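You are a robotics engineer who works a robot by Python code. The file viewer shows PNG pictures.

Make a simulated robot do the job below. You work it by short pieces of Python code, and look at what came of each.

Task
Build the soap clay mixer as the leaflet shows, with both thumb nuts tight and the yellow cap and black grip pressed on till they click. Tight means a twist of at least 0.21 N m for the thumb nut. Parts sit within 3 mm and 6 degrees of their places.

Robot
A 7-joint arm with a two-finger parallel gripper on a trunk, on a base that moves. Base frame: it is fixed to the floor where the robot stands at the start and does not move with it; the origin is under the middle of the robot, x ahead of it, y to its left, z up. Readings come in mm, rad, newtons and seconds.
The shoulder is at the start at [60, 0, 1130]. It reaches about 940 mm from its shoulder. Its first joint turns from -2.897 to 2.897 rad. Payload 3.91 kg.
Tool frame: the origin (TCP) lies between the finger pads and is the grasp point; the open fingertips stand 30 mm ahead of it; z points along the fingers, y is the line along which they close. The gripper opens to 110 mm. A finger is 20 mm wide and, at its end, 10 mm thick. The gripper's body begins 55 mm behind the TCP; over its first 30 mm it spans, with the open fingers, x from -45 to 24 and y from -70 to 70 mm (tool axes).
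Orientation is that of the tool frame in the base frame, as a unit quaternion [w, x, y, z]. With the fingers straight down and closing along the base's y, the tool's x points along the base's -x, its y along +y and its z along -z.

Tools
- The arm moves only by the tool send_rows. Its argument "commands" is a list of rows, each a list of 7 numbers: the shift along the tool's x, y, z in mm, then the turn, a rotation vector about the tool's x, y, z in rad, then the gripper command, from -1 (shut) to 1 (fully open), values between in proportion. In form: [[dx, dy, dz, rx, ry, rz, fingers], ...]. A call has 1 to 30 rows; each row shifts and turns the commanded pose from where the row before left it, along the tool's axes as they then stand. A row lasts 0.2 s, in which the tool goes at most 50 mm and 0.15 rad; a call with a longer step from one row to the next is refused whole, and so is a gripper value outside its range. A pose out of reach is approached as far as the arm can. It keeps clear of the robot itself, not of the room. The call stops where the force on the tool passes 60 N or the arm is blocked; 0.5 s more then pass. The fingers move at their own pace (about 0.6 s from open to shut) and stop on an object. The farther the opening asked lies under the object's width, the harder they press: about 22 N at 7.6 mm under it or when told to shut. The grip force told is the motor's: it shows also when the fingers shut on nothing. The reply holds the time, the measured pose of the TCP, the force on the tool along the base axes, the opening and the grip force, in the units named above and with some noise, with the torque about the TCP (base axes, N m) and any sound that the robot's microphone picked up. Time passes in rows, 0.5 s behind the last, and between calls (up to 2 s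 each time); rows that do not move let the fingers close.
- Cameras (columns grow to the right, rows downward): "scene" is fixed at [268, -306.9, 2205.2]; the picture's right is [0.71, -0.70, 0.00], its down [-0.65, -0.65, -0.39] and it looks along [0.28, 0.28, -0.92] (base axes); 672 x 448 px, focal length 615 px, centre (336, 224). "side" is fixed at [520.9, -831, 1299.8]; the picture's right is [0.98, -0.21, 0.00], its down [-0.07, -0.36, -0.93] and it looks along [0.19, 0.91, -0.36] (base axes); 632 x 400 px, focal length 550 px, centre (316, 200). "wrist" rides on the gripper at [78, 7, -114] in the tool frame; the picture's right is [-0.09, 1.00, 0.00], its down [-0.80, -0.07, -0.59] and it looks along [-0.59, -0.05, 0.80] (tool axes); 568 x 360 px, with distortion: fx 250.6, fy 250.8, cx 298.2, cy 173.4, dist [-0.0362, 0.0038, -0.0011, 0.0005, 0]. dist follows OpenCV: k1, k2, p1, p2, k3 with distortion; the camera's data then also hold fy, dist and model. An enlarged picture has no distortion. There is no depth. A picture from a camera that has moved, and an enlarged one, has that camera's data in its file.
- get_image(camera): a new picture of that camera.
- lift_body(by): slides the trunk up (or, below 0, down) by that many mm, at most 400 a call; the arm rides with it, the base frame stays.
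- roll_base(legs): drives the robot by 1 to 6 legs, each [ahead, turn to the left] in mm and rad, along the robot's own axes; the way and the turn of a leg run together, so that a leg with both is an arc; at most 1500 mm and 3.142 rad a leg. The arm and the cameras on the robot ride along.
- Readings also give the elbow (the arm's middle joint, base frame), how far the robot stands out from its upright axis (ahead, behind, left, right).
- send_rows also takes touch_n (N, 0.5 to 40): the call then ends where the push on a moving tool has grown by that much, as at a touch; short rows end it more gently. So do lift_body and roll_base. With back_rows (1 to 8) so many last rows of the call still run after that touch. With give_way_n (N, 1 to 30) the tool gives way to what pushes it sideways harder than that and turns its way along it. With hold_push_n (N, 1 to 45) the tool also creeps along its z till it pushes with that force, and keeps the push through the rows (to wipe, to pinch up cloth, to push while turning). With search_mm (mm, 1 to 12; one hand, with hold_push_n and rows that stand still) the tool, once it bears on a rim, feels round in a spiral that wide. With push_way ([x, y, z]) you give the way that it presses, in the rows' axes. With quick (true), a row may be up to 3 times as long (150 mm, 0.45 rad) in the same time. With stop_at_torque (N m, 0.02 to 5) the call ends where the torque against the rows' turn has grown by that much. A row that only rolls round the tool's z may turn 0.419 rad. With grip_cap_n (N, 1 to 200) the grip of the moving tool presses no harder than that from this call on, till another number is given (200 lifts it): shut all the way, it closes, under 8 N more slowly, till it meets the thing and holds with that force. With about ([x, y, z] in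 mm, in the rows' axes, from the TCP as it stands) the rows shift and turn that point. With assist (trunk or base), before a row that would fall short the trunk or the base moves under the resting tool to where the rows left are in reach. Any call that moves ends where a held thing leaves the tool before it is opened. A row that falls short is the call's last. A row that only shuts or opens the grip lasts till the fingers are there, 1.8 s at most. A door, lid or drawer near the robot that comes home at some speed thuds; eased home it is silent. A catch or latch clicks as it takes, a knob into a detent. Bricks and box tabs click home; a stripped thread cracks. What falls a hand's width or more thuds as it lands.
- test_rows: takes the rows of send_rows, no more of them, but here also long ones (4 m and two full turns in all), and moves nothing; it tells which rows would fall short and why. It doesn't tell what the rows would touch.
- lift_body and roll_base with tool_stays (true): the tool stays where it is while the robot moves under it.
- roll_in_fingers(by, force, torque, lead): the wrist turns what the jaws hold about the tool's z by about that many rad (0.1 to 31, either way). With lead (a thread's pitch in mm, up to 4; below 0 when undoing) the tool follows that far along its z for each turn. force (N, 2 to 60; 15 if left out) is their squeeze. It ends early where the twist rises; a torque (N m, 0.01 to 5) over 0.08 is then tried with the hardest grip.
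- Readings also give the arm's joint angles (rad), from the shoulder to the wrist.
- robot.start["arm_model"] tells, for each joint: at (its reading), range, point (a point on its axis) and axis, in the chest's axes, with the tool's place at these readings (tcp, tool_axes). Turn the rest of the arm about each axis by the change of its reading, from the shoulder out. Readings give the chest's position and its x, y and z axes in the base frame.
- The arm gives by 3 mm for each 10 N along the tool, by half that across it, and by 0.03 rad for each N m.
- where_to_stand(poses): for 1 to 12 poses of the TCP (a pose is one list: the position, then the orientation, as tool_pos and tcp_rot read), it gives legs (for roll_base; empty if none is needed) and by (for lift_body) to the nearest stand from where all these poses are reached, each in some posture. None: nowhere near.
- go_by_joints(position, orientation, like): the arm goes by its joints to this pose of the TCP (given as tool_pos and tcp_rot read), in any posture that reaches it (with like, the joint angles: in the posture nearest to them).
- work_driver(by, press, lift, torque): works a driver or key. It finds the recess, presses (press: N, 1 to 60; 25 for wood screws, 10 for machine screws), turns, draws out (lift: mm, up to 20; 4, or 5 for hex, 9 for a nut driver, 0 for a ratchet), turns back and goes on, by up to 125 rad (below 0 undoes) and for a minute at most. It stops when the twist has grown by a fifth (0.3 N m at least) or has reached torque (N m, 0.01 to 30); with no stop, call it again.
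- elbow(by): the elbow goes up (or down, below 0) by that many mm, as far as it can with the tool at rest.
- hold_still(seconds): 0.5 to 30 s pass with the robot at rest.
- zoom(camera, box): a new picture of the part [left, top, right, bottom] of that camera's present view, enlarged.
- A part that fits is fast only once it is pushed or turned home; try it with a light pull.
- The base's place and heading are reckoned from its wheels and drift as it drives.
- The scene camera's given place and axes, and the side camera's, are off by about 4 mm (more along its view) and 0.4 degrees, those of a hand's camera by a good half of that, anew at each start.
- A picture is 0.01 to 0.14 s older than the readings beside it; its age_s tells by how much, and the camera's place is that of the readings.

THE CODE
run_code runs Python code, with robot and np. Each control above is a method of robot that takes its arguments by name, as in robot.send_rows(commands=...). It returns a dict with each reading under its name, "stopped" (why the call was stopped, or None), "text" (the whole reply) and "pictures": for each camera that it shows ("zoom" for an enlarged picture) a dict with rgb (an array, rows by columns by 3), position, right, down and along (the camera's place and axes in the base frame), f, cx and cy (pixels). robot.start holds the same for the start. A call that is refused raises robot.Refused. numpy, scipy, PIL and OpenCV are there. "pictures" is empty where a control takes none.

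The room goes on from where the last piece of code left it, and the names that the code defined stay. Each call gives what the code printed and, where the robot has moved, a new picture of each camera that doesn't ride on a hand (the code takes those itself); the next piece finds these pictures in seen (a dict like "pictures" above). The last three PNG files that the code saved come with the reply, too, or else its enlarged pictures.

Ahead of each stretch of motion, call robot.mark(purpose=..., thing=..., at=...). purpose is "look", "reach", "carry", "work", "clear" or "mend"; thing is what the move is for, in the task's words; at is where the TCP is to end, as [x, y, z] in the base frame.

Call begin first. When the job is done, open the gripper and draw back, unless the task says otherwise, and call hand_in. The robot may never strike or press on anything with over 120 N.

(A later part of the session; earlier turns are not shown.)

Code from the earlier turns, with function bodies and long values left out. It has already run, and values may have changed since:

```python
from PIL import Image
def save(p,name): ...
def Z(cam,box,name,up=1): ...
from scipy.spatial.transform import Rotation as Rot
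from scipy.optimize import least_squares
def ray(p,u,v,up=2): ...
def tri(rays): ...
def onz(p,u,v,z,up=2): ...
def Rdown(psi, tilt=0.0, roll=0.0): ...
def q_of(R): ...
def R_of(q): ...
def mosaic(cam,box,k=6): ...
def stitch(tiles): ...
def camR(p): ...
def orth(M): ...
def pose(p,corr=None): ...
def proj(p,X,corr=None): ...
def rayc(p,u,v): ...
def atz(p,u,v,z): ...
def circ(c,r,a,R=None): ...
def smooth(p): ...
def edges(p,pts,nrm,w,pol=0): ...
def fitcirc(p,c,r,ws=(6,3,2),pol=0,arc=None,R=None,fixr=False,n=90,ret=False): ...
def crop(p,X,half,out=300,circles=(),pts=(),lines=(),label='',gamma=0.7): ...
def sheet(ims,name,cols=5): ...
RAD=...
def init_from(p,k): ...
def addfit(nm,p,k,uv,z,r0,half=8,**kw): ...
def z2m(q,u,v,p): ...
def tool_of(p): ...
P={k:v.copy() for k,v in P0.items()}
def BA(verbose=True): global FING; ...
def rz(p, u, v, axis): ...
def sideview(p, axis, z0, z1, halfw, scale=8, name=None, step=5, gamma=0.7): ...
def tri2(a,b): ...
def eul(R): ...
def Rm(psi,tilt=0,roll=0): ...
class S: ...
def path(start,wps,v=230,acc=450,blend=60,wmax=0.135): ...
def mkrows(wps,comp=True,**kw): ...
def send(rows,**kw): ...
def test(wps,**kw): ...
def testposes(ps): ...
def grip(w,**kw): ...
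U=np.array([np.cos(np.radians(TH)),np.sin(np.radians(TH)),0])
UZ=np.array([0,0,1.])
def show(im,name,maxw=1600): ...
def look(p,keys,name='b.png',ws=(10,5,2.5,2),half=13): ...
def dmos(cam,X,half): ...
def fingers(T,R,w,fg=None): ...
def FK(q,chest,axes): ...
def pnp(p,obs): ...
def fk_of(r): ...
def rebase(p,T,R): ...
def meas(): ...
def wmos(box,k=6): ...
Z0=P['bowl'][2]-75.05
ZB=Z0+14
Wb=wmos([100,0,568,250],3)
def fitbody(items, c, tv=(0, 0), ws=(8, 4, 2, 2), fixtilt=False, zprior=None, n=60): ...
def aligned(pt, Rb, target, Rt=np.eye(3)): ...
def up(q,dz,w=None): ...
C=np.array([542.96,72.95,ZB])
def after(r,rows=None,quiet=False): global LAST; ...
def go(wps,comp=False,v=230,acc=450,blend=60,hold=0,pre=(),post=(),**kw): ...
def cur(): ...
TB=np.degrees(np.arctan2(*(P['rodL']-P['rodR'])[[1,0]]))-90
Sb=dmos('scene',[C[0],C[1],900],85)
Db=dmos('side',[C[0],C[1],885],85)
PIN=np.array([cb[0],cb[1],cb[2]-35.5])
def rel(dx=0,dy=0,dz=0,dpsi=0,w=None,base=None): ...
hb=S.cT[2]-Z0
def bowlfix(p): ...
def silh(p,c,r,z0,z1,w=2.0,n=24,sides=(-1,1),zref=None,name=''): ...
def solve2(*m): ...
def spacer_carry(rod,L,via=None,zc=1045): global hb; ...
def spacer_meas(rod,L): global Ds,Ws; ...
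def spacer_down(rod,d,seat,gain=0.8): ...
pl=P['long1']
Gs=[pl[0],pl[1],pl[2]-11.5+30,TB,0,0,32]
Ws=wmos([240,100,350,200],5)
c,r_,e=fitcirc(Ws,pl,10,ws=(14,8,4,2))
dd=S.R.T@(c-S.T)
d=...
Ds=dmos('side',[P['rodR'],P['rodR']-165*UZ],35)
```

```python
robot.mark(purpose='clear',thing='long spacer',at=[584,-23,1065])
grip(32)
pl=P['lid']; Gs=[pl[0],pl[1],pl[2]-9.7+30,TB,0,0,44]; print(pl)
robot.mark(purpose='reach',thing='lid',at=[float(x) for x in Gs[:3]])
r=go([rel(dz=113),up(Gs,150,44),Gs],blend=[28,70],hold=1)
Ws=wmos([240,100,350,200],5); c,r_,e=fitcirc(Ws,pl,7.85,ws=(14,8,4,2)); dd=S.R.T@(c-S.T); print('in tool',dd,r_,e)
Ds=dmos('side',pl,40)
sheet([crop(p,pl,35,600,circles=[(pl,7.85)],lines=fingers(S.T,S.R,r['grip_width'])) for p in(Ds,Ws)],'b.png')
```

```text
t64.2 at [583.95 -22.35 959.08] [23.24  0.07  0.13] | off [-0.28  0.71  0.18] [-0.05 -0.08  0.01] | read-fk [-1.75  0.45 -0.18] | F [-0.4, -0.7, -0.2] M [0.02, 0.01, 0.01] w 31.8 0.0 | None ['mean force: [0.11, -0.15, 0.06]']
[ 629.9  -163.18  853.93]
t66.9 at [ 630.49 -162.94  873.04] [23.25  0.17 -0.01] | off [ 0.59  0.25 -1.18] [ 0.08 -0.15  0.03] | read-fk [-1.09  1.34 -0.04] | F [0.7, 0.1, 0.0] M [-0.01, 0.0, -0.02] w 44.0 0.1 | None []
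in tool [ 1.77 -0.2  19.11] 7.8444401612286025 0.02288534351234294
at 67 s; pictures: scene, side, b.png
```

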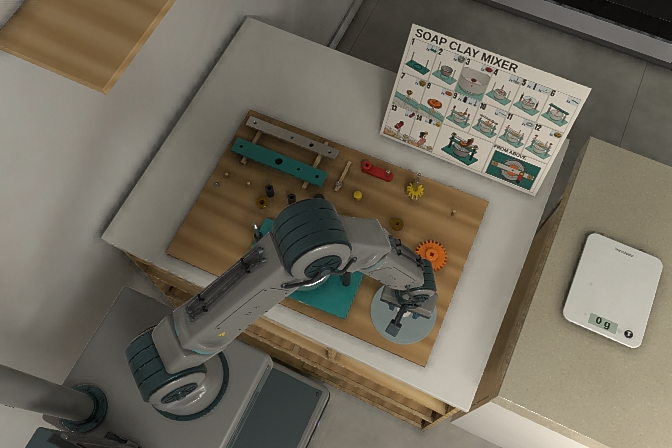

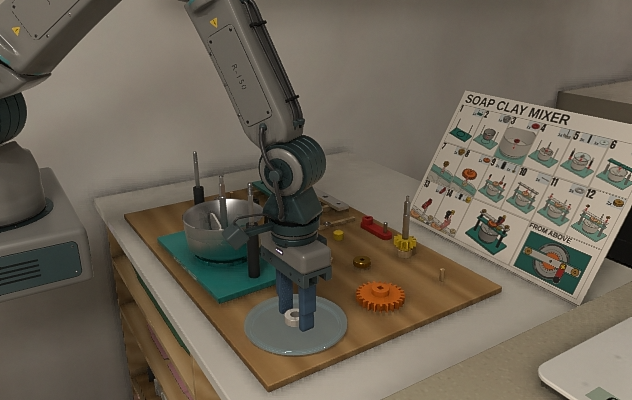

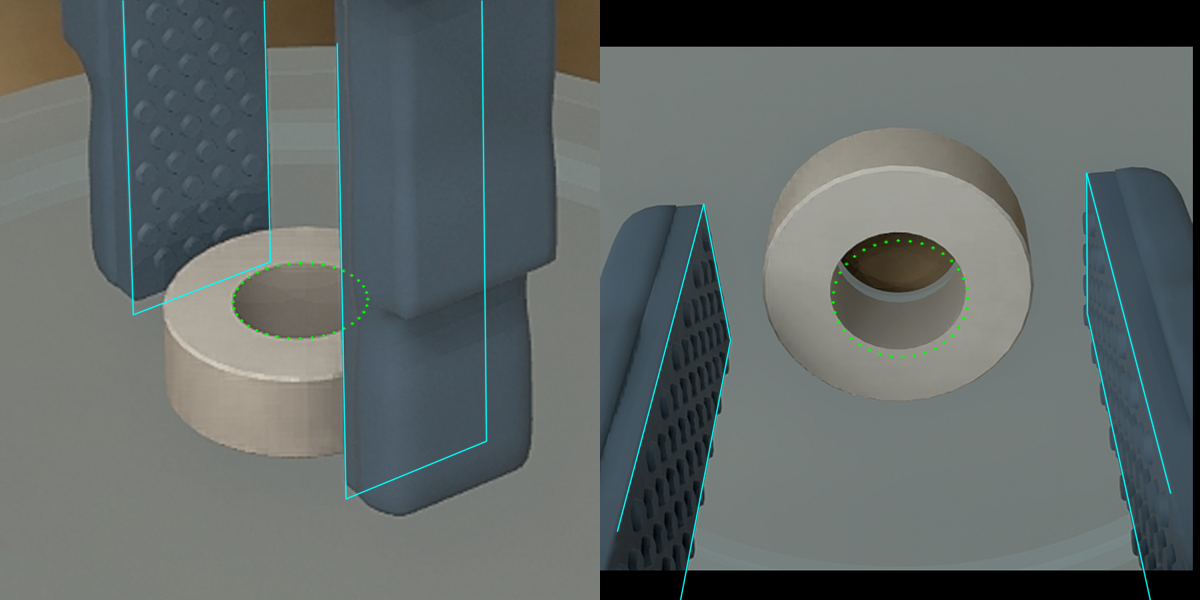

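```python
grip(0); hb=S.cT[2]-Z0; o=[TB,0,0,0]
robot.mark(purpose='carry',thing='lid',at=[float(PIN[0]),float(PIN[1]),float(916+hb)])
r=go([[S.cT[0],S.cT[1],1043+hb]+o,[PIN[0],PIN[1],1043+hb]+o,[PIN[0],PIN[1],1000+hb]+o],blend=[60,20],hold=2)
def settle():
    return after(robot.hold_still(seconds=0.5),[[0,0,0,0,0,0,S.w/55-1]])
Wl=wmos([130,0,470,215],4); show(Wl['rgb'],'a.png')
Dl=dmos('side',[PIN[0],PIN[1],990],85); show(Dl['rgb'],'b.png')
```

```text
t67.5 at [ 631.06 -163.15  873.92] [23.24  0.26  0.06] | off [ 1.01 -0.03 -0.02] [ 0.03 -0.23  0.01] | read-fk [-1.36  1.45 -0.72] | F [-0.4, -0.4, 0.0] M [0.04, 0.01, 0.02] w 31.3 21.7 | None ['mean force: [0.31, 0.15, 0.57]']
t70.6 at [ 542.69   72.79 1041.69] [23.15  0.15 -0.02] | off [-0.78 -0.15  0.51] [ 0.07 -0.13 -0.08] | read-fk [-0.39  0.71  1.01] | F [-0.5, 0.5, -0.8] M [0.0, -0.01, -0.03] w 31.4 21.9 | None ['mean force: [0.29, 0.0, -1.12]']
at 71 s; pictures: scene, side, a.png, b.png
```

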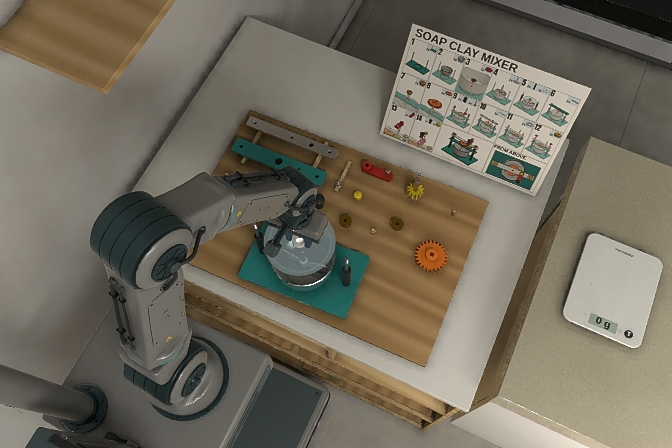

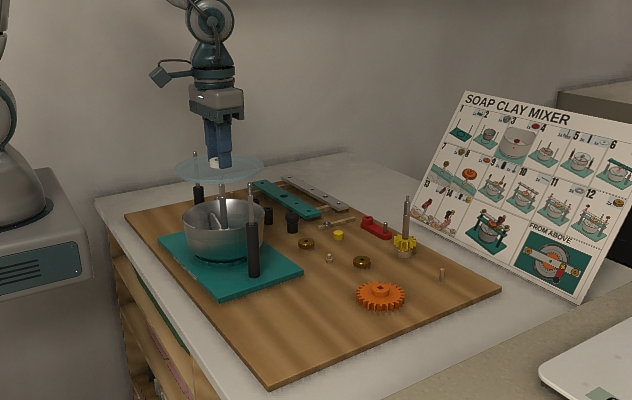

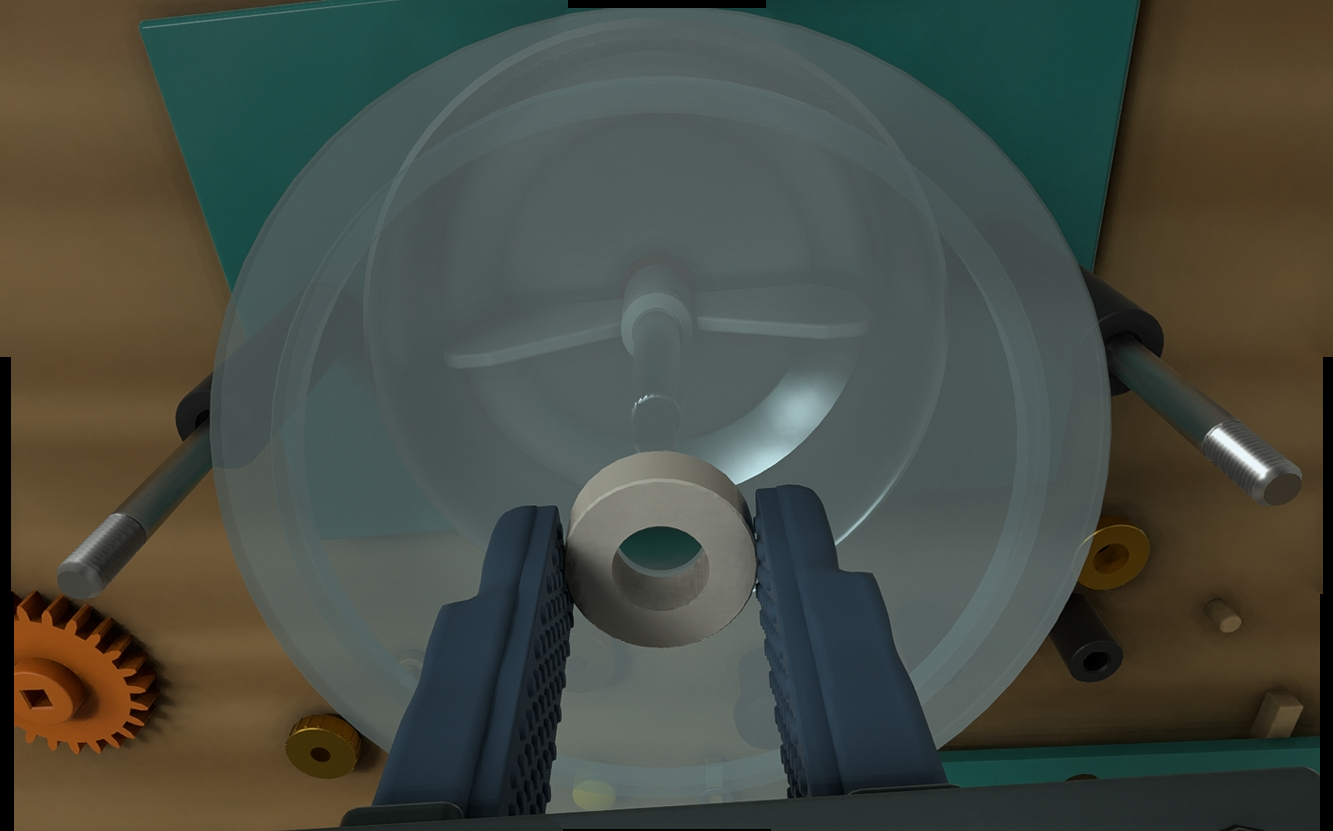

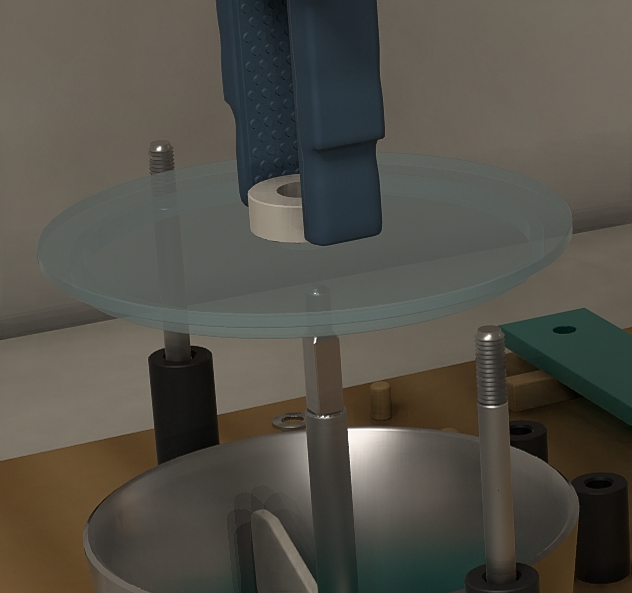

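```python
def wfix(p,keys,ws=(12,6,3,2),name='c.png',sr=1.5):
    ims=[];obs={}
    for k in keys:
        c,r_,e=fitcirc(p,P[k],RAD[k],ws=ws[:2],fixr=True); c,r_,e=fitcirc(p,c,r_,ws=ws[2:]); ims.append(crop(p,c,max(8,RAD[k]*1.3),220,circles=[(c,r_)],pts=[P[k]],label=f'{k} {r_:.2f} {e:.2f}'))
        if abs(r_-RAD[k])<0.3 and e<0.6: obs[k]=proj(p,c)
    sheet(ims,name,7); return wsolve(p,obs,sr)
def wsolve(p,obs,sr=1.5):
    pos0=np.array(p['position']); R0_=p['_R'].copy(); T0,Rt=tool_of(p)
    def app(x):
        D=Rot.from_rotvec(x[3:]*1e-3).as_matrix(); p['position']=T0+x[:3]+D@(pos0-T0); p['_R']=D@R0_; p['right'],p['down'],p['along']=p['_R'].T
    def res(x):
        app(x); return np.concatenate([(proj(p,P[k])-uv)/0.7 for k,uv in obs.items()]+[x[:3]/1.0,x[3:]/sr])
    s=least_squares(res,np.zeros(6)); app(s.x); S.tT,S.tR=tool_of(p)
    print(list(obs),'true-fk',s.x[:3],'rot mrad',s.x[3:],'res',np.abs(s.fun[:-6]).max().round(2),'| true',S.tT,eul(S.tR),'true-cmd',S.tT-S.cT); return s.x
wfix(Wl,['rodL','rodR','nut2','short1','bush'])
cl,Rl=fitbody([(Wl,7.85,0,None),(Wl,15.7,0,(-40,90)),(Dl,15.7,0,(90,250)),(Dl,7.85,0,(90,250))],S.tT-20.3*UZ-0.8*U,fixtilt=True,ws=(4,3,2,2)); print(cl-PIN)
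sheet([crop(p,cl-10*UZ,35,500,circles=[(cl,7.85),(cl,15.7),([PIN[0],PIN[1],993.8],2)]) for p in(Dl,Wl)],'a.png')
```

```text
['rodL', 'rodR', 'nut2', 'short1', 'bush'] true-fk [0.51 0.99 1.47] rot mrad [-0.33 -2.16  0.66] res 0.8 | true [ 543.19   73.78 1043.16] [23.18  0.26  0.05] true-cmd [-0.08  0.88  1.85]
body [ 542.15   73.32 1022.36] tilt deg [0. 0.] err [0.2, 0.12, 0.1, 0.0]
[ -1.31   0.38 135.79]
at 71 s; pictures: c.png, a.png
```

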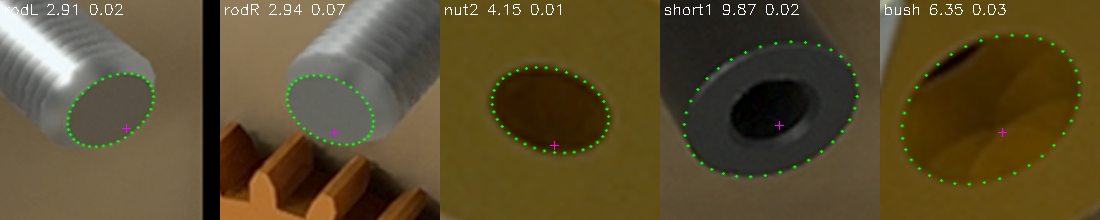

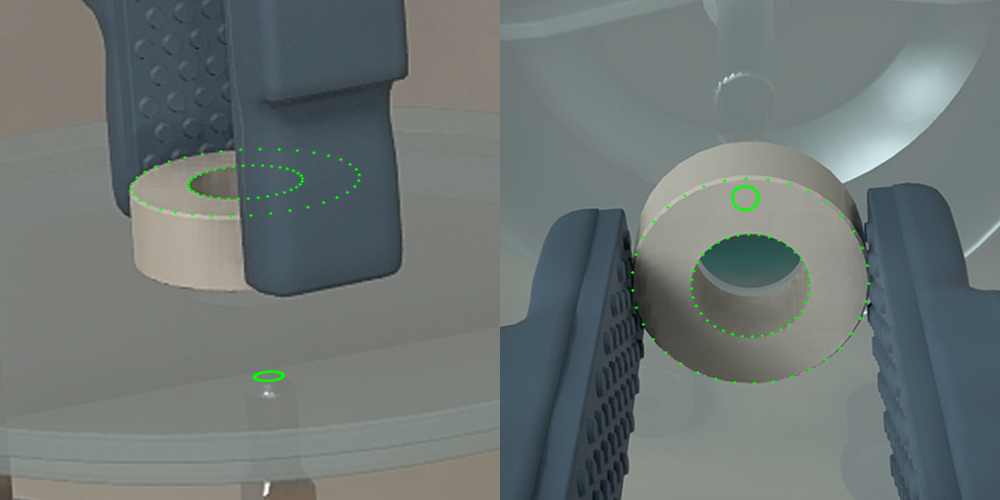

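```python
d=PIN-cl; b=rel(d[0],d[1]*0.5,937.2-cl[2]+1)
r=go([up(b,78),up(b,40)],v=25,acc=200,blend=3,touch_n=4)
if not r['stopped']:
    r=go([up(b,12)],v=80)
    r=go([up(b,-4)],v=20,acc=200,touch_n=4); print(S.T[2]-b[2])
Dl=dmos('side',[PIN[0],PIN[1],925],90); show(Dl['rgb'],'b.png')
Sl=dmos('scene',[PIN[0],PIN[1],925],90); show(Sl['rgb'],'a.png')
```

```text
t73.0 at [544.1   72.72 996.45] [23.23  0.11  0.01] | off [-0.48  0.01 -0.7 ] [ 0.02 -0.08  0.03] | read-fk [-0.   -0.02  0.75] | F [0.3, 0.4, -0.5] M [0.0, 0.01, 0.02] w 31.4 22.1 | None []
t74.0 at [543.8   72.17 969.08] [23.25  0.04 -0.04] | off [-0.78 -0.54 -0.07] [0.04 0.   0.04] | read-fk [-0.3  -0.17  0.52] | F [0.6, -0.2, -1.1] M [0.03, 0.0, -0.03] w 31.4 21.7 | None []
t75.7 at [545.34  72.81 957.21] [23.26  0.2   0.05] | off [0.81 0.13 0.01] [ 0.02 -0.18  0.05] | read-fk [-1.14 -0.31 -1.01] | F [0.4, 0.1, 1.9] M [0.02, 0.06, -0.06] w 31.4 21.7 | stopped in row 5: the force on the tool changed by as much as was asked; the commanded pose now lies on the row's line, as far along as the tool got []
0.055889867801397486
at 76 s; pictures: scene, side, b.png, a.png
```

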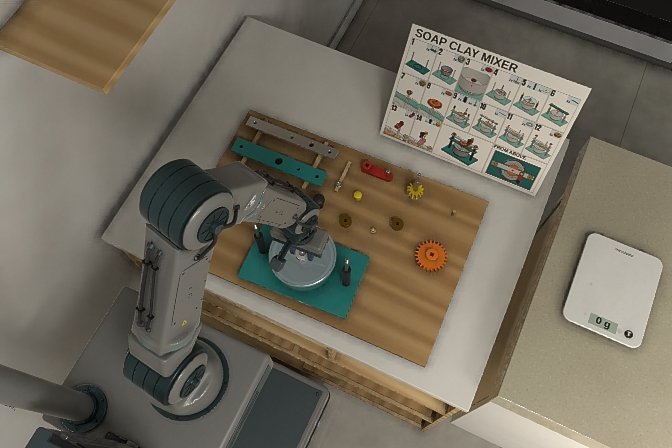

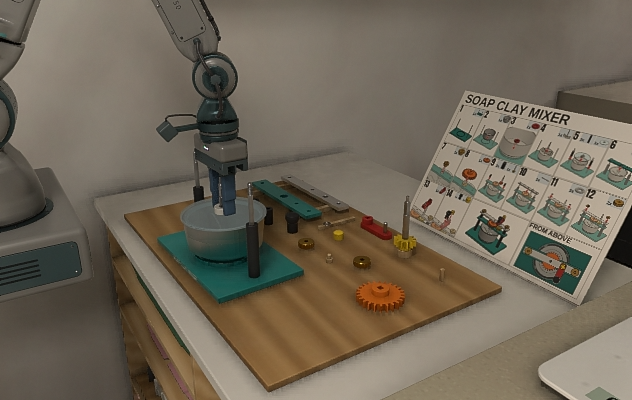

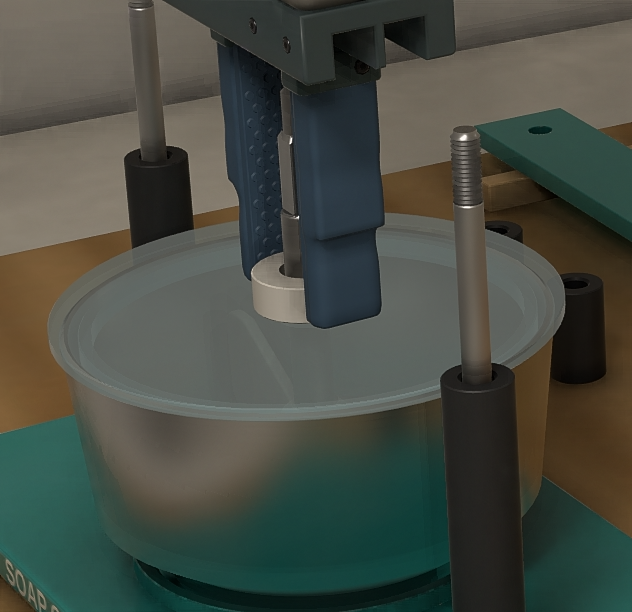

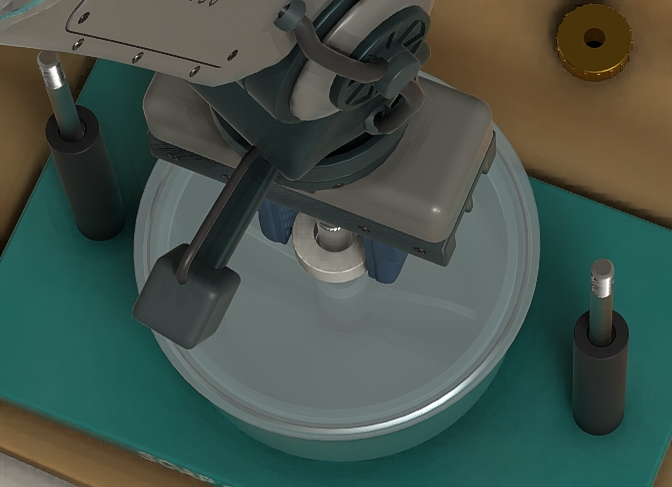

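```python
robot.mark(purpose='clear',thing='lid',at=[544,73,1065])
grip(43)
def ang(a,b): return np.degrees(np.arctan2(a[1]-b[1],a[0]-b[0]))
pl=P['tealC']; at=ang(P['tealL'],P['tealR']); print(at)
Gs=[pl[0],pl[1],pl[2]-12+30,at,0,0,52]
robot.mark(purpose='reach',thing='teal bar',at=[float(x) for x in Gs[:3]])
r=go([rel(dz=110),[620,200,1050,TB+55,0,0,50],up(Gs,70,52),Gs],blend=[30,70,45],hold=2)
Ws=wmos([150,0,450,215],4); wfix(Ws,['tealC','tealP']); show(Ws['rgb'],'a.png')
Ds=dmos('side',pl,50)
sheet([crop(p,pl,45,600,circles=[(pl,9.9)],lines=fingers(S.tT,S.tR,r['grip_width'])) for p in(Ds,Ws)],'b.png')
```

```text
t76.3 at [545.45  72.69 956.6 ] [23.25  0.2   0.07] | off [ 0.71 -0.03 -0.6 ] [-0.01 -0.15  0.04] | read-fk [-1.25 -0.09 -0.5 ] | F [-0.3, -0.5, -0.3] M [0.03, -0.03, 0.04] w 43.4 0.2 | None ['mean force: [0.15, -0.33, 0.02]']
111.19216096494571
t80.4 at [687.51 316.07 870.93] [111.04   0.14  -0.08] | off [0.07 0.34 0.15] [ 0.1   0.12 -0.16] | read-fk [-0.21 -0.57 -1.03] | F [-0.5, -0.5, 0.0] M [0.02, 0.0, -0.01] w 51.4 0.1 | None ['mean force: [-0.03, -0.06, -0.17]']
['tealC', 'tealP'] true-fk [-0.09  0.54  0.72] rot mrad [0.03 0.01 0.35] res 0.33 | true [687.42 316.62 871.66] [111.06   0.14  -0.08] true-cmd [-0.03  0.8   0.84]
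at 80 s; pictures: scene, side, c.png, a.png, b.png
```

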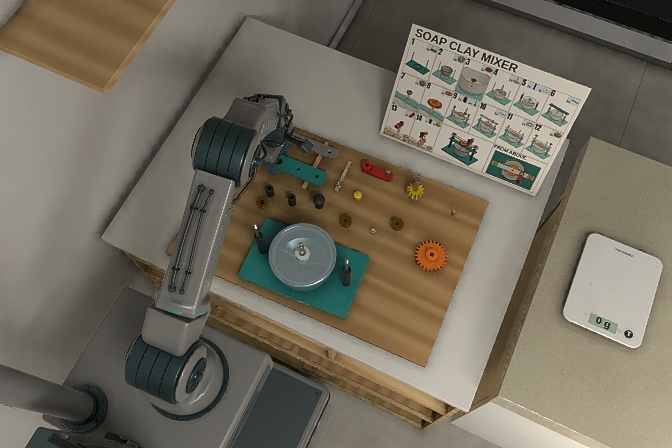

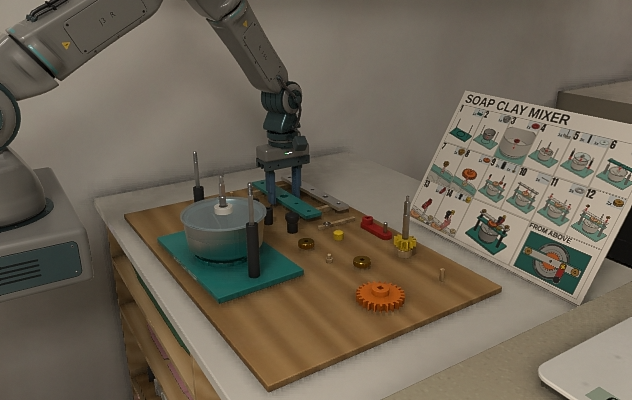

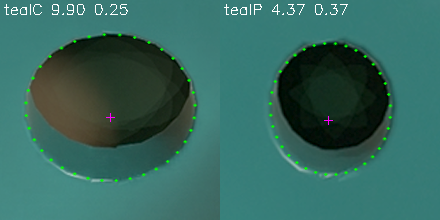

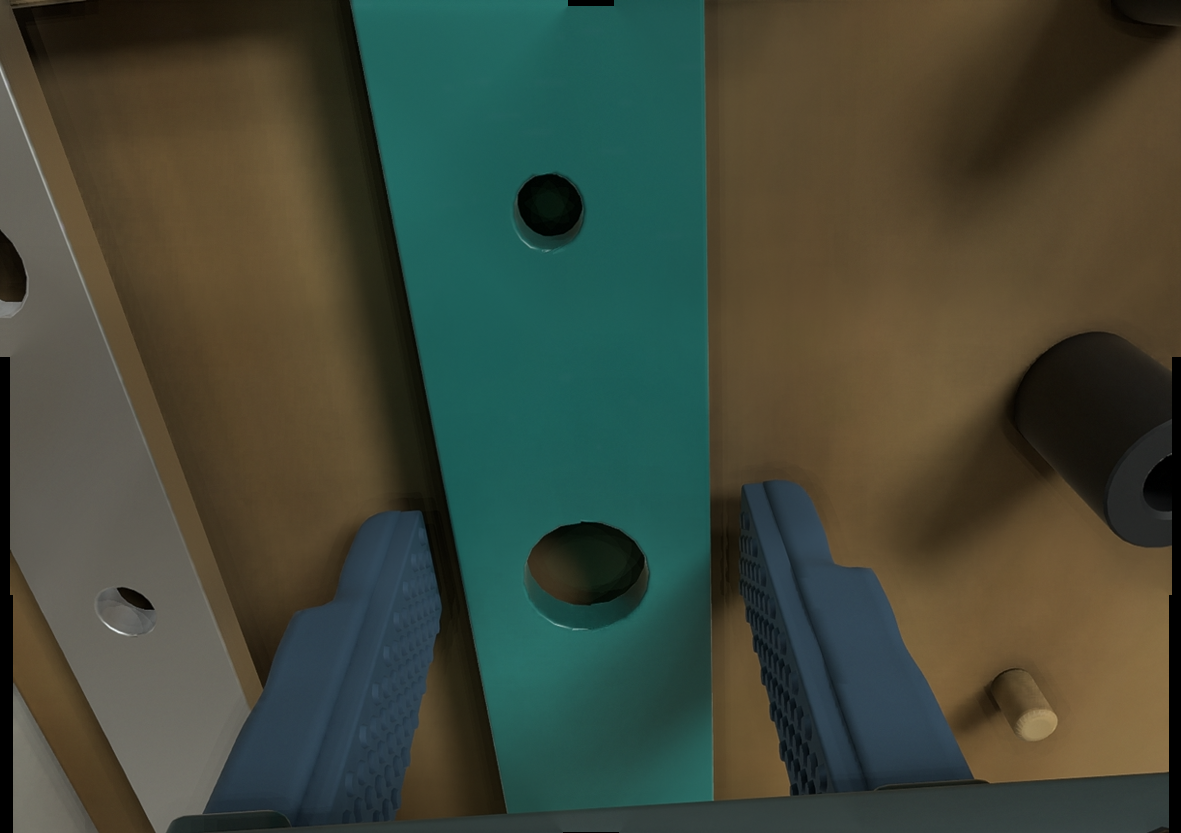

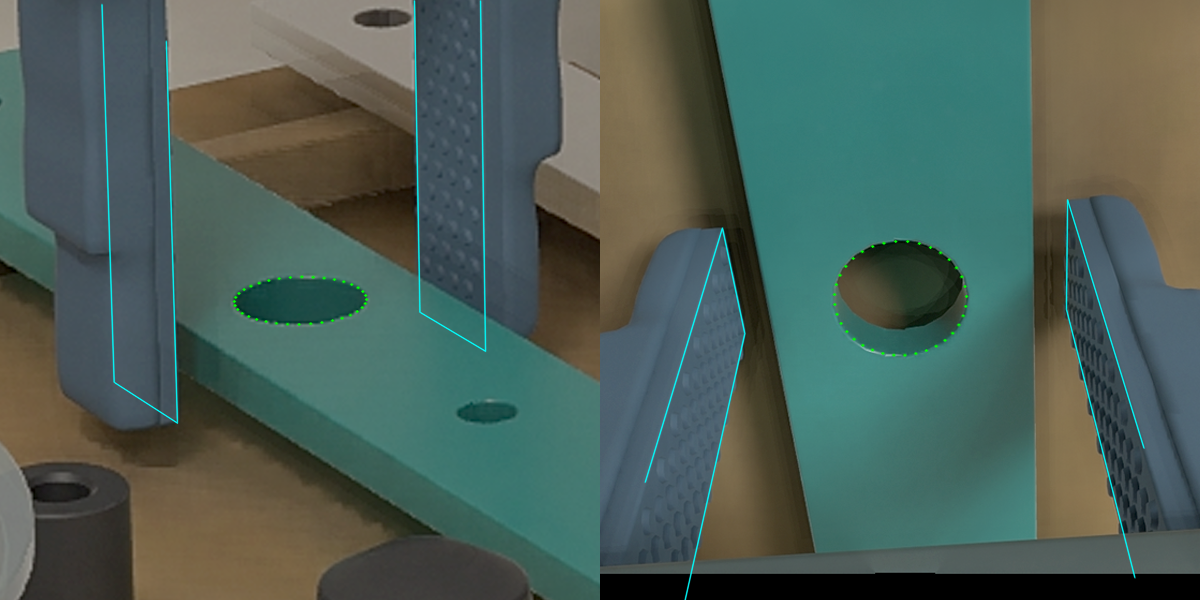

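```python
def bar_carry(k,thing,seat,zh):
    global hb
    grip(0); hb=S.cT[2]-(P[k][2]-8); o=[TB+90,0,0,0]
    robot.mark(purpose='carry',thing=thing,at=[float(C[0]),float(C[1]),float(seat+hb)])
    return go([rel(dz=zh+25+hb-S.cT[2]),[C[0],C[1],zh+25+hb]+o,[C[0],C[1],zh+hb]+o],blend=[110,16],v=200,acc=350,hold=2)
def bar_pics():
    global Wb,Db,Sb
    z=S.T[2]-hb; E=[[*P['rodL'][:2],z],[*P['rodR'][:2],z]]
    Wb=wmos([200,0,400,215],5); Db=dmos('side',E,30); Sb=dmos('scene',E,30)
    show(np.array(Image.fromarray(Db['rgb']).resize((Db['rgb'].shape[1]*2,Db['rgb'].shape[0]*2),Image.LANCZOS)),'a.png'); show(Sb['rgb'],'b.png'); show(Wb['rgb'],'c.png')
r=bar_carry('tealC','teal bar',ZB+94,1016); bar_pics()
```

```text
t81.4 at [686.95 316.99 870.99] [111.14   0.14  -0.07] | off [-0.5   1.18  0.17] [ 0.08  0.09 -0.02] | read-fk [ 0.35 -1.39 -0.99] | F [0.2, 0.1, -0.2] M [0.14, 0.1, 0.0] w 39.9 22.0 | None ['mean force: [-0.06, -0.14, 0.2]']
t84.9 at [ 543.31   72.81 1041.97] [113.25   0.05  -0.01] | off [ 0.35 -0.14 -0.06] [0.04 0.03 0.03] | read-fk [-1.11 -0.11 -0.37] | F [-0.1, 0.4, -1.2] M [0.0, 0.0, 0.01] w 39.9 21.6 | None ['mean force: [0.23, 0.2, -1.92]']
at 85 s; pictures: scene, side, a.png, b.png, c.png
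```

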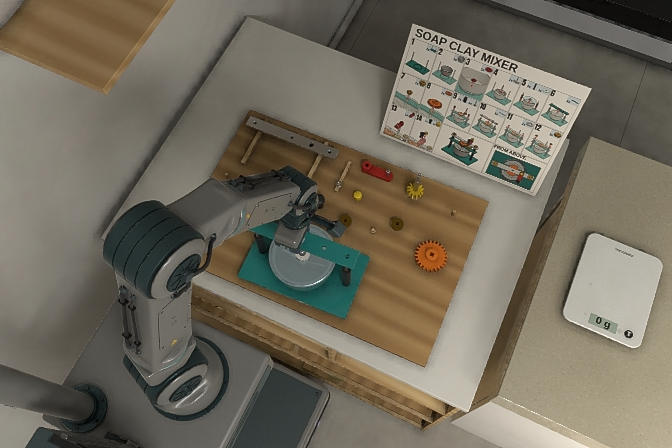

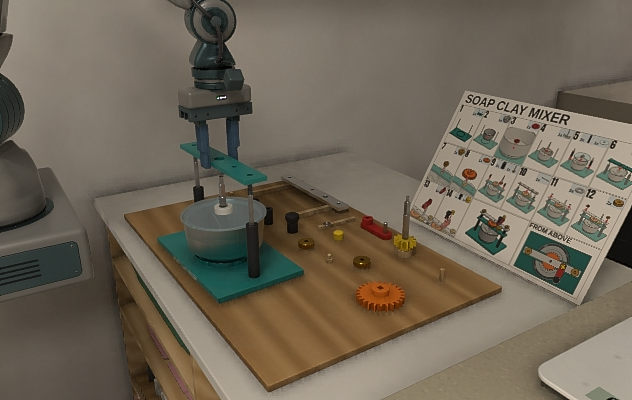

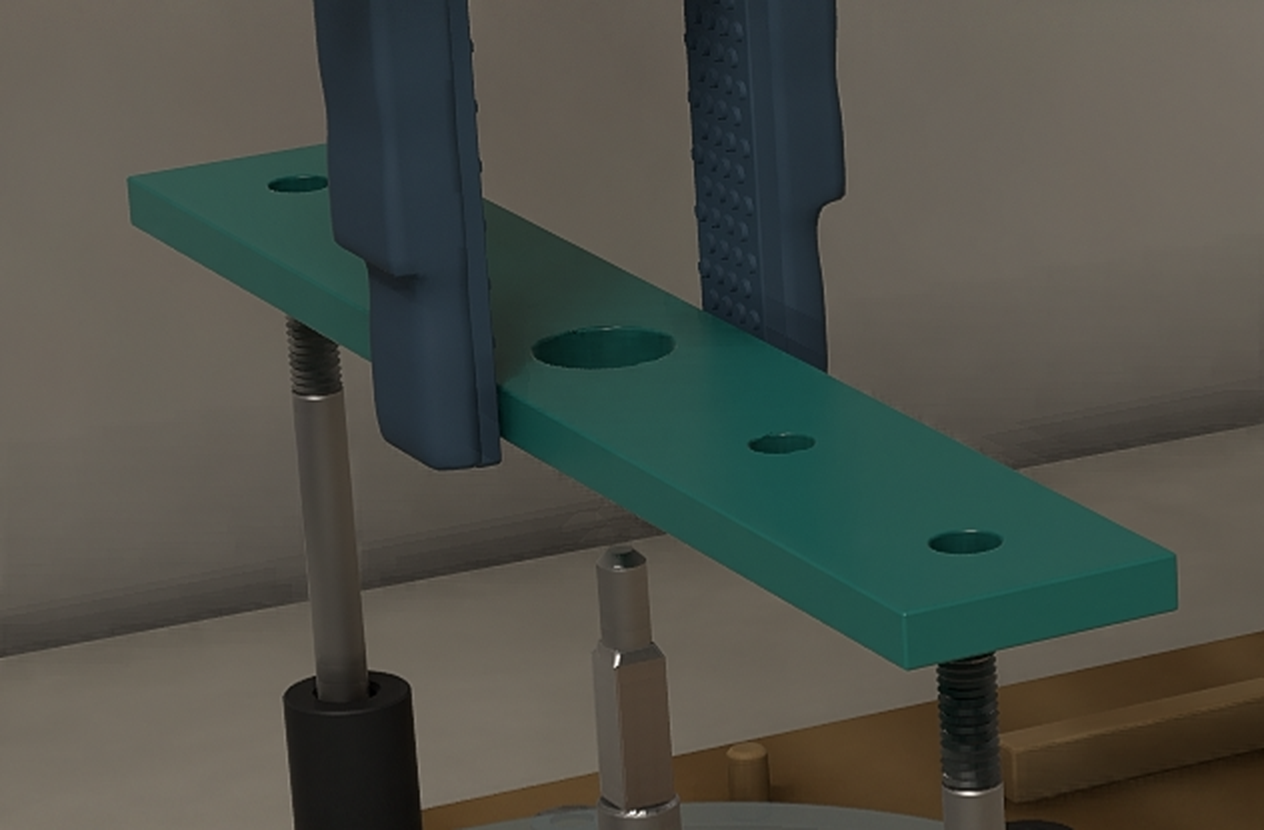

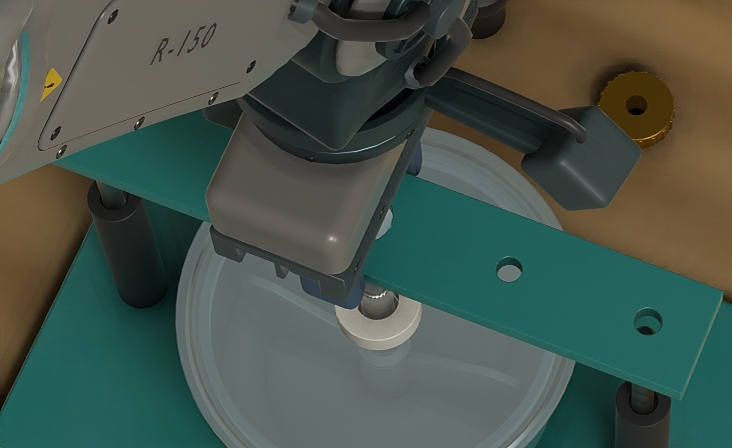

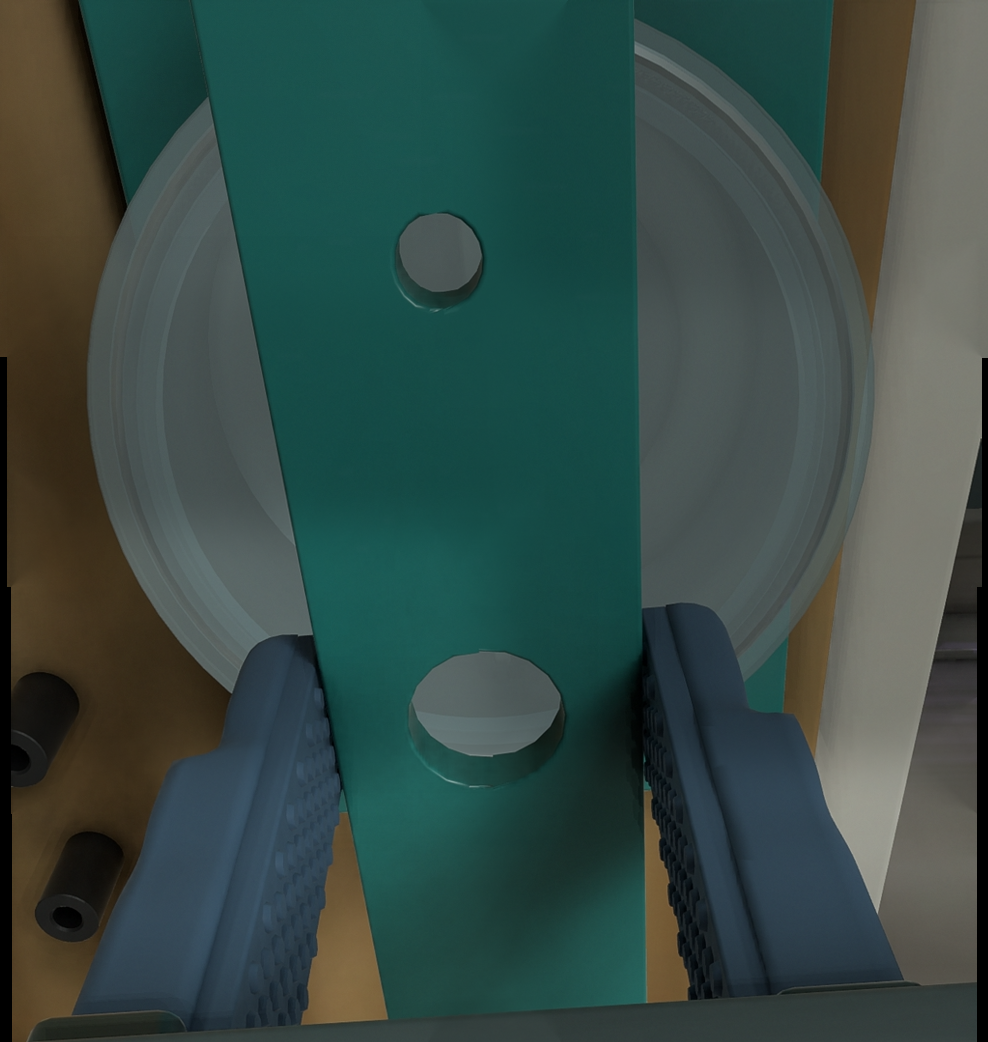

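```python
def barfit(pre,obs_spec,thick=8):
    zt=S.T[2]-hb+thick; lv=np.array([np.cos(np.radians(TB+90)),np.sin(np.radians(TB+90)),0]); pos={'L':105,'C':0,'P':-54,'R':-105}
    ims=[];O=[]
    for p,hs in obs_spec:
        for h in hs:
            c0=np.array([S.T[0],S.T[1],zt])+lv*pos[h]; r0=RAD[pre+h]
            c,r_,e=fitcirc(p,c0,r0,ws=(6,4),fixr=True); c,r_,e=fitcirc(p,c,r_,ws=(2,1.5)); O.append((p,pos[h],proj(p,c))); ims.append(crop(p,c,12,240,circles=[(c,r_)],label=f'{h} {r_:.2f} {e:.2f}'))
    sheet(ims,'a.png',6)
    def dirv(x): a=np.radians(TB+90+x[3]); return np.array([np.cos(a)*np.cos(np.radians(x[4])),np.sin(a)*np.cos(np.radians(x[4])),np.sin(np.radians(x[4]))])
    def res(x): return np.concatenate([proj(p,x[:3]+dirv(x)*s)-uv for p,s,uv in O])
    s=least_squares(res,[S.T[0],S.T[1],zt,0,0],loss='soft_l1',f_scale=0.5); x=s.x
    print('centre',x[:3],'yaw err',x[3].round(3),'pitch',x[4].round(3),'res',s.fun.round(1))
    print('L - rod',x[:3]+dirv(x)*105-P['rodL'],'R - rod',x[:3]-dirv(x)*105-P['rodR']); return x
xb=barfit('teal',[(Db,'LCPR'),(Sb,'PR')])
for k in('rodL','rodR'): silh(Db,P[k],4,950,985,name=k)
```

```text
centre [ 543.23   72.42 1024.07] yaw err 0.238 pitch -0.037 res [ 0.1 -0.  -0.   0.1 -0.1 -0.1  0.1  0.  -0.   0.1  0.  -0.1]
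L - rod [-0.13 -0.9  13.13] R - rod [ 0.65 -0.5  13.24]
rodL side off 0.03 slope/100 -0.14 r 3.86 inl 0.94 dir [1.   0.02]
rodR side off -1.51 slope/100 4.58 r 4.07 inl 1.00 dir [ 1.   -0.08]
at 85 s; pictures: a.png
```

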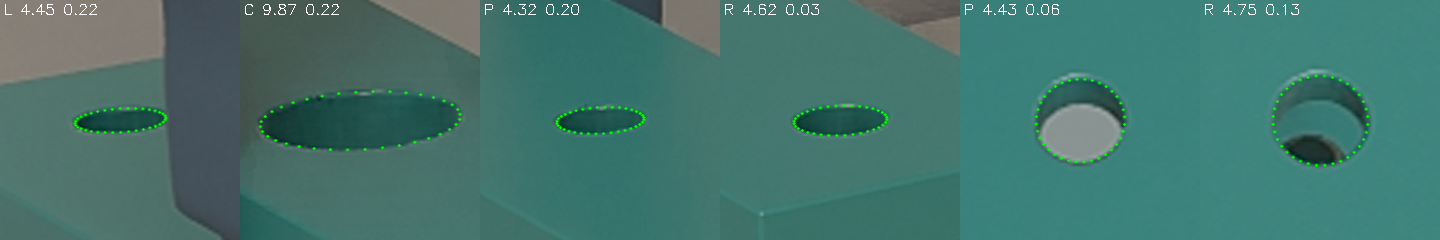

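```python
Cr=(P['rodL']+P['rodR'])/2
d=Cr-xb[:3]; b=rel(d[0],d[1],0,-xb[3])
r=go([up(b,-2),up(b,-26)],v=20,acc=150,blend=1.5,touch_n=5)
if not r['stopped'] and abs(r['ft_force'][2])<5:
    b=cur(); b[2]=ZB+94+hb
    r=go([up(b,-2.5)],v=25,acc=200,touch_n=7); print(S.T[2]-b[2])
Db=dmos('side',[[*P['rodL'][:2],960],[*P['rodR'][:2],960]],45); show(np.array(Image.fromarray(Db['rgb']).resize((Db['rgb'].shape[1]*2,Db['rgb'].shape[0]*2),Image.LANCZOS)),'a.png')
```

```text
t86.8 at [ 542.25   74.3  1016.62] [113.28   0.09  -0.09] | off [-0.54  0.69  0.6 ] [0.03 0.12 0.29] | read-fk [-0.85  0.1   0.38] | F [-0.5, 0.2, -2.3] M [0.02, -0.02, -0.02] w 39.9 21.7 | None []
t87.8 at [ 542.3    74.18 1016.52] [113.38   0.02  -0.1 ] | off [-0.48  0.56  0.  ] [-0.03  0.1   0.39] | read-fk [-0.9   0.32  0.48] | F [-0.3, 0.0, -2.3] M [0.02, -0.01, -0.01] w 39.9 22.7 | stopped in row 2: the force on the tool changed by as much as was asked; the commanded pose now lies on the row's line, as far along as the tool got []
49.74367091061754
at 88 s; pictures: scene, side, a.png
```

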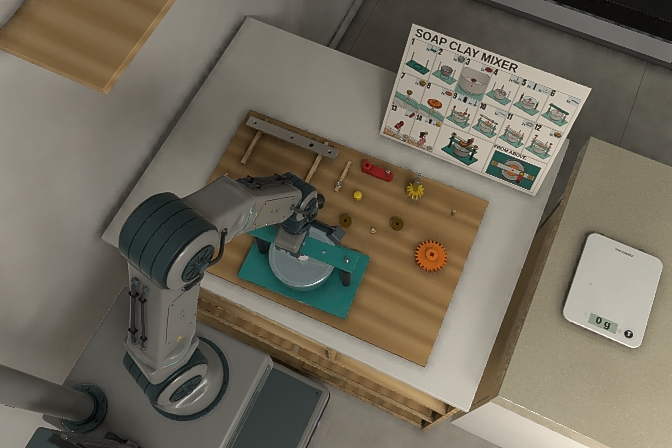

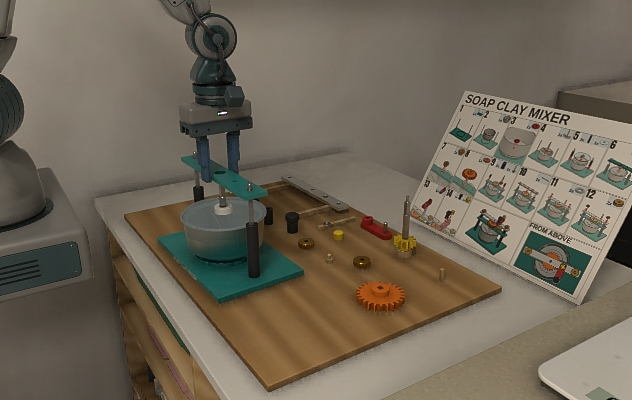

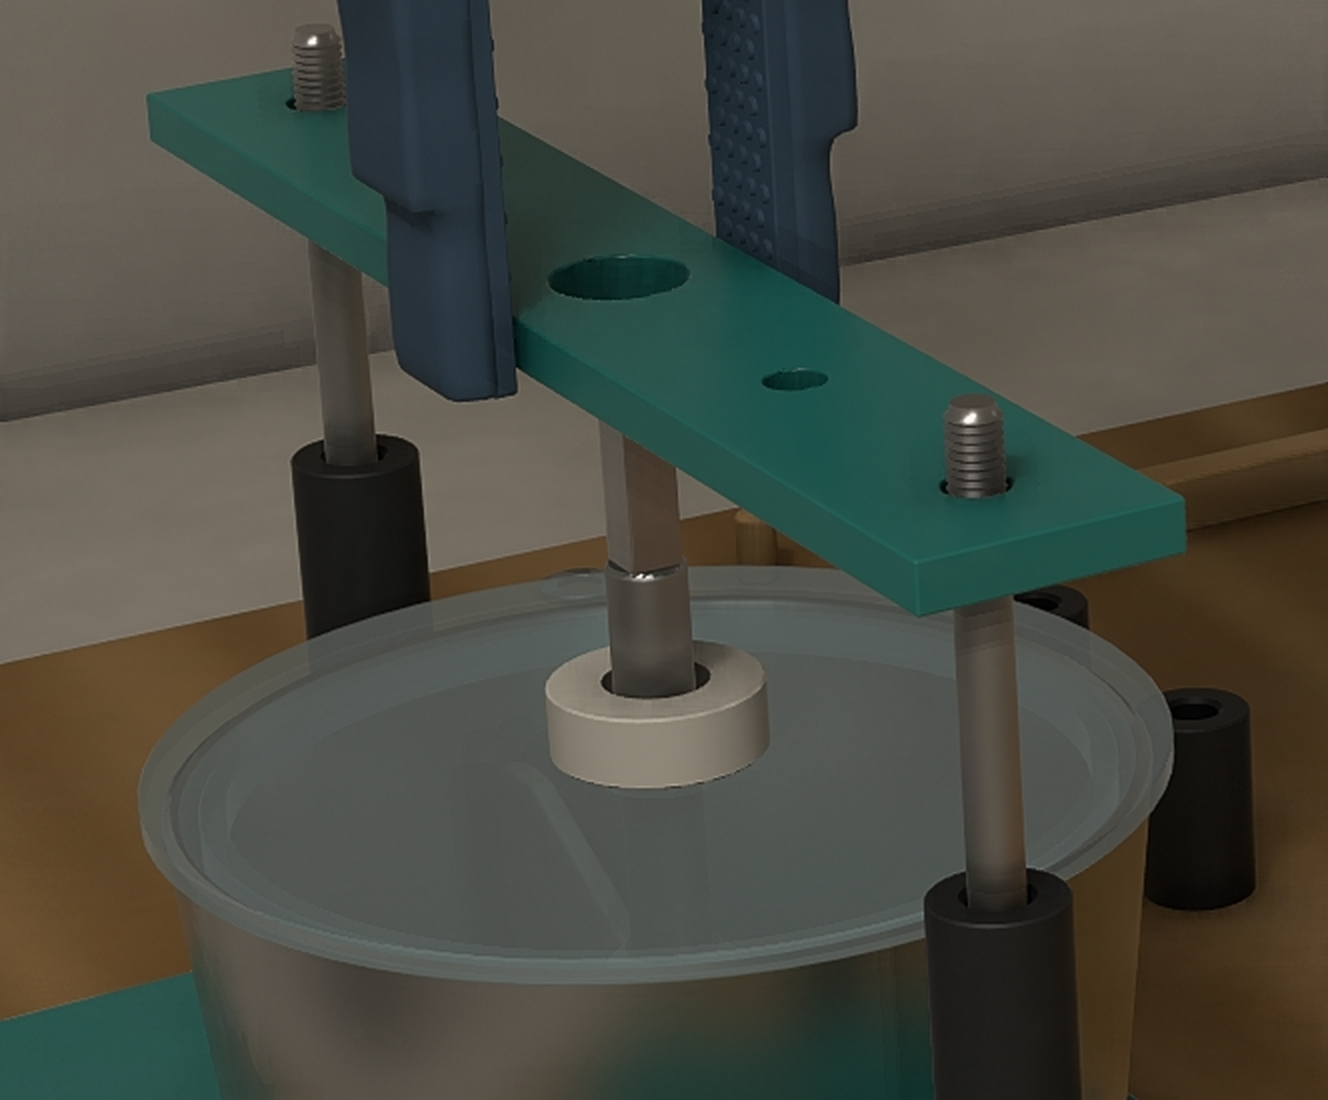

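```python
bar_pics()
zt=S.T[2]-hb+8
ims=[crop(p,[*P[k][:2],zt],10,400,circles=[([*P[k][:2],zt],4.6)]) for p,k in((Db,'rodL'),(Db,'rodR'),(Sb,'rodR'))]; sheet(ims,'b.png')
xb=barfit('teal',[(Db,'CP'),(Sb,'P')])
```

```text
centre [542.71  73.94 998.89] yaw err 0.186 pitch 0.049 res [ 0.  -0.   0.1 -0.  -0.1  0.1]
L - rod [ -0.56   0.66 -11.88] R - rod [  0.04   0.97 -12.1 ]
at 88 s; pictures: c.png, b.png, a.png
```

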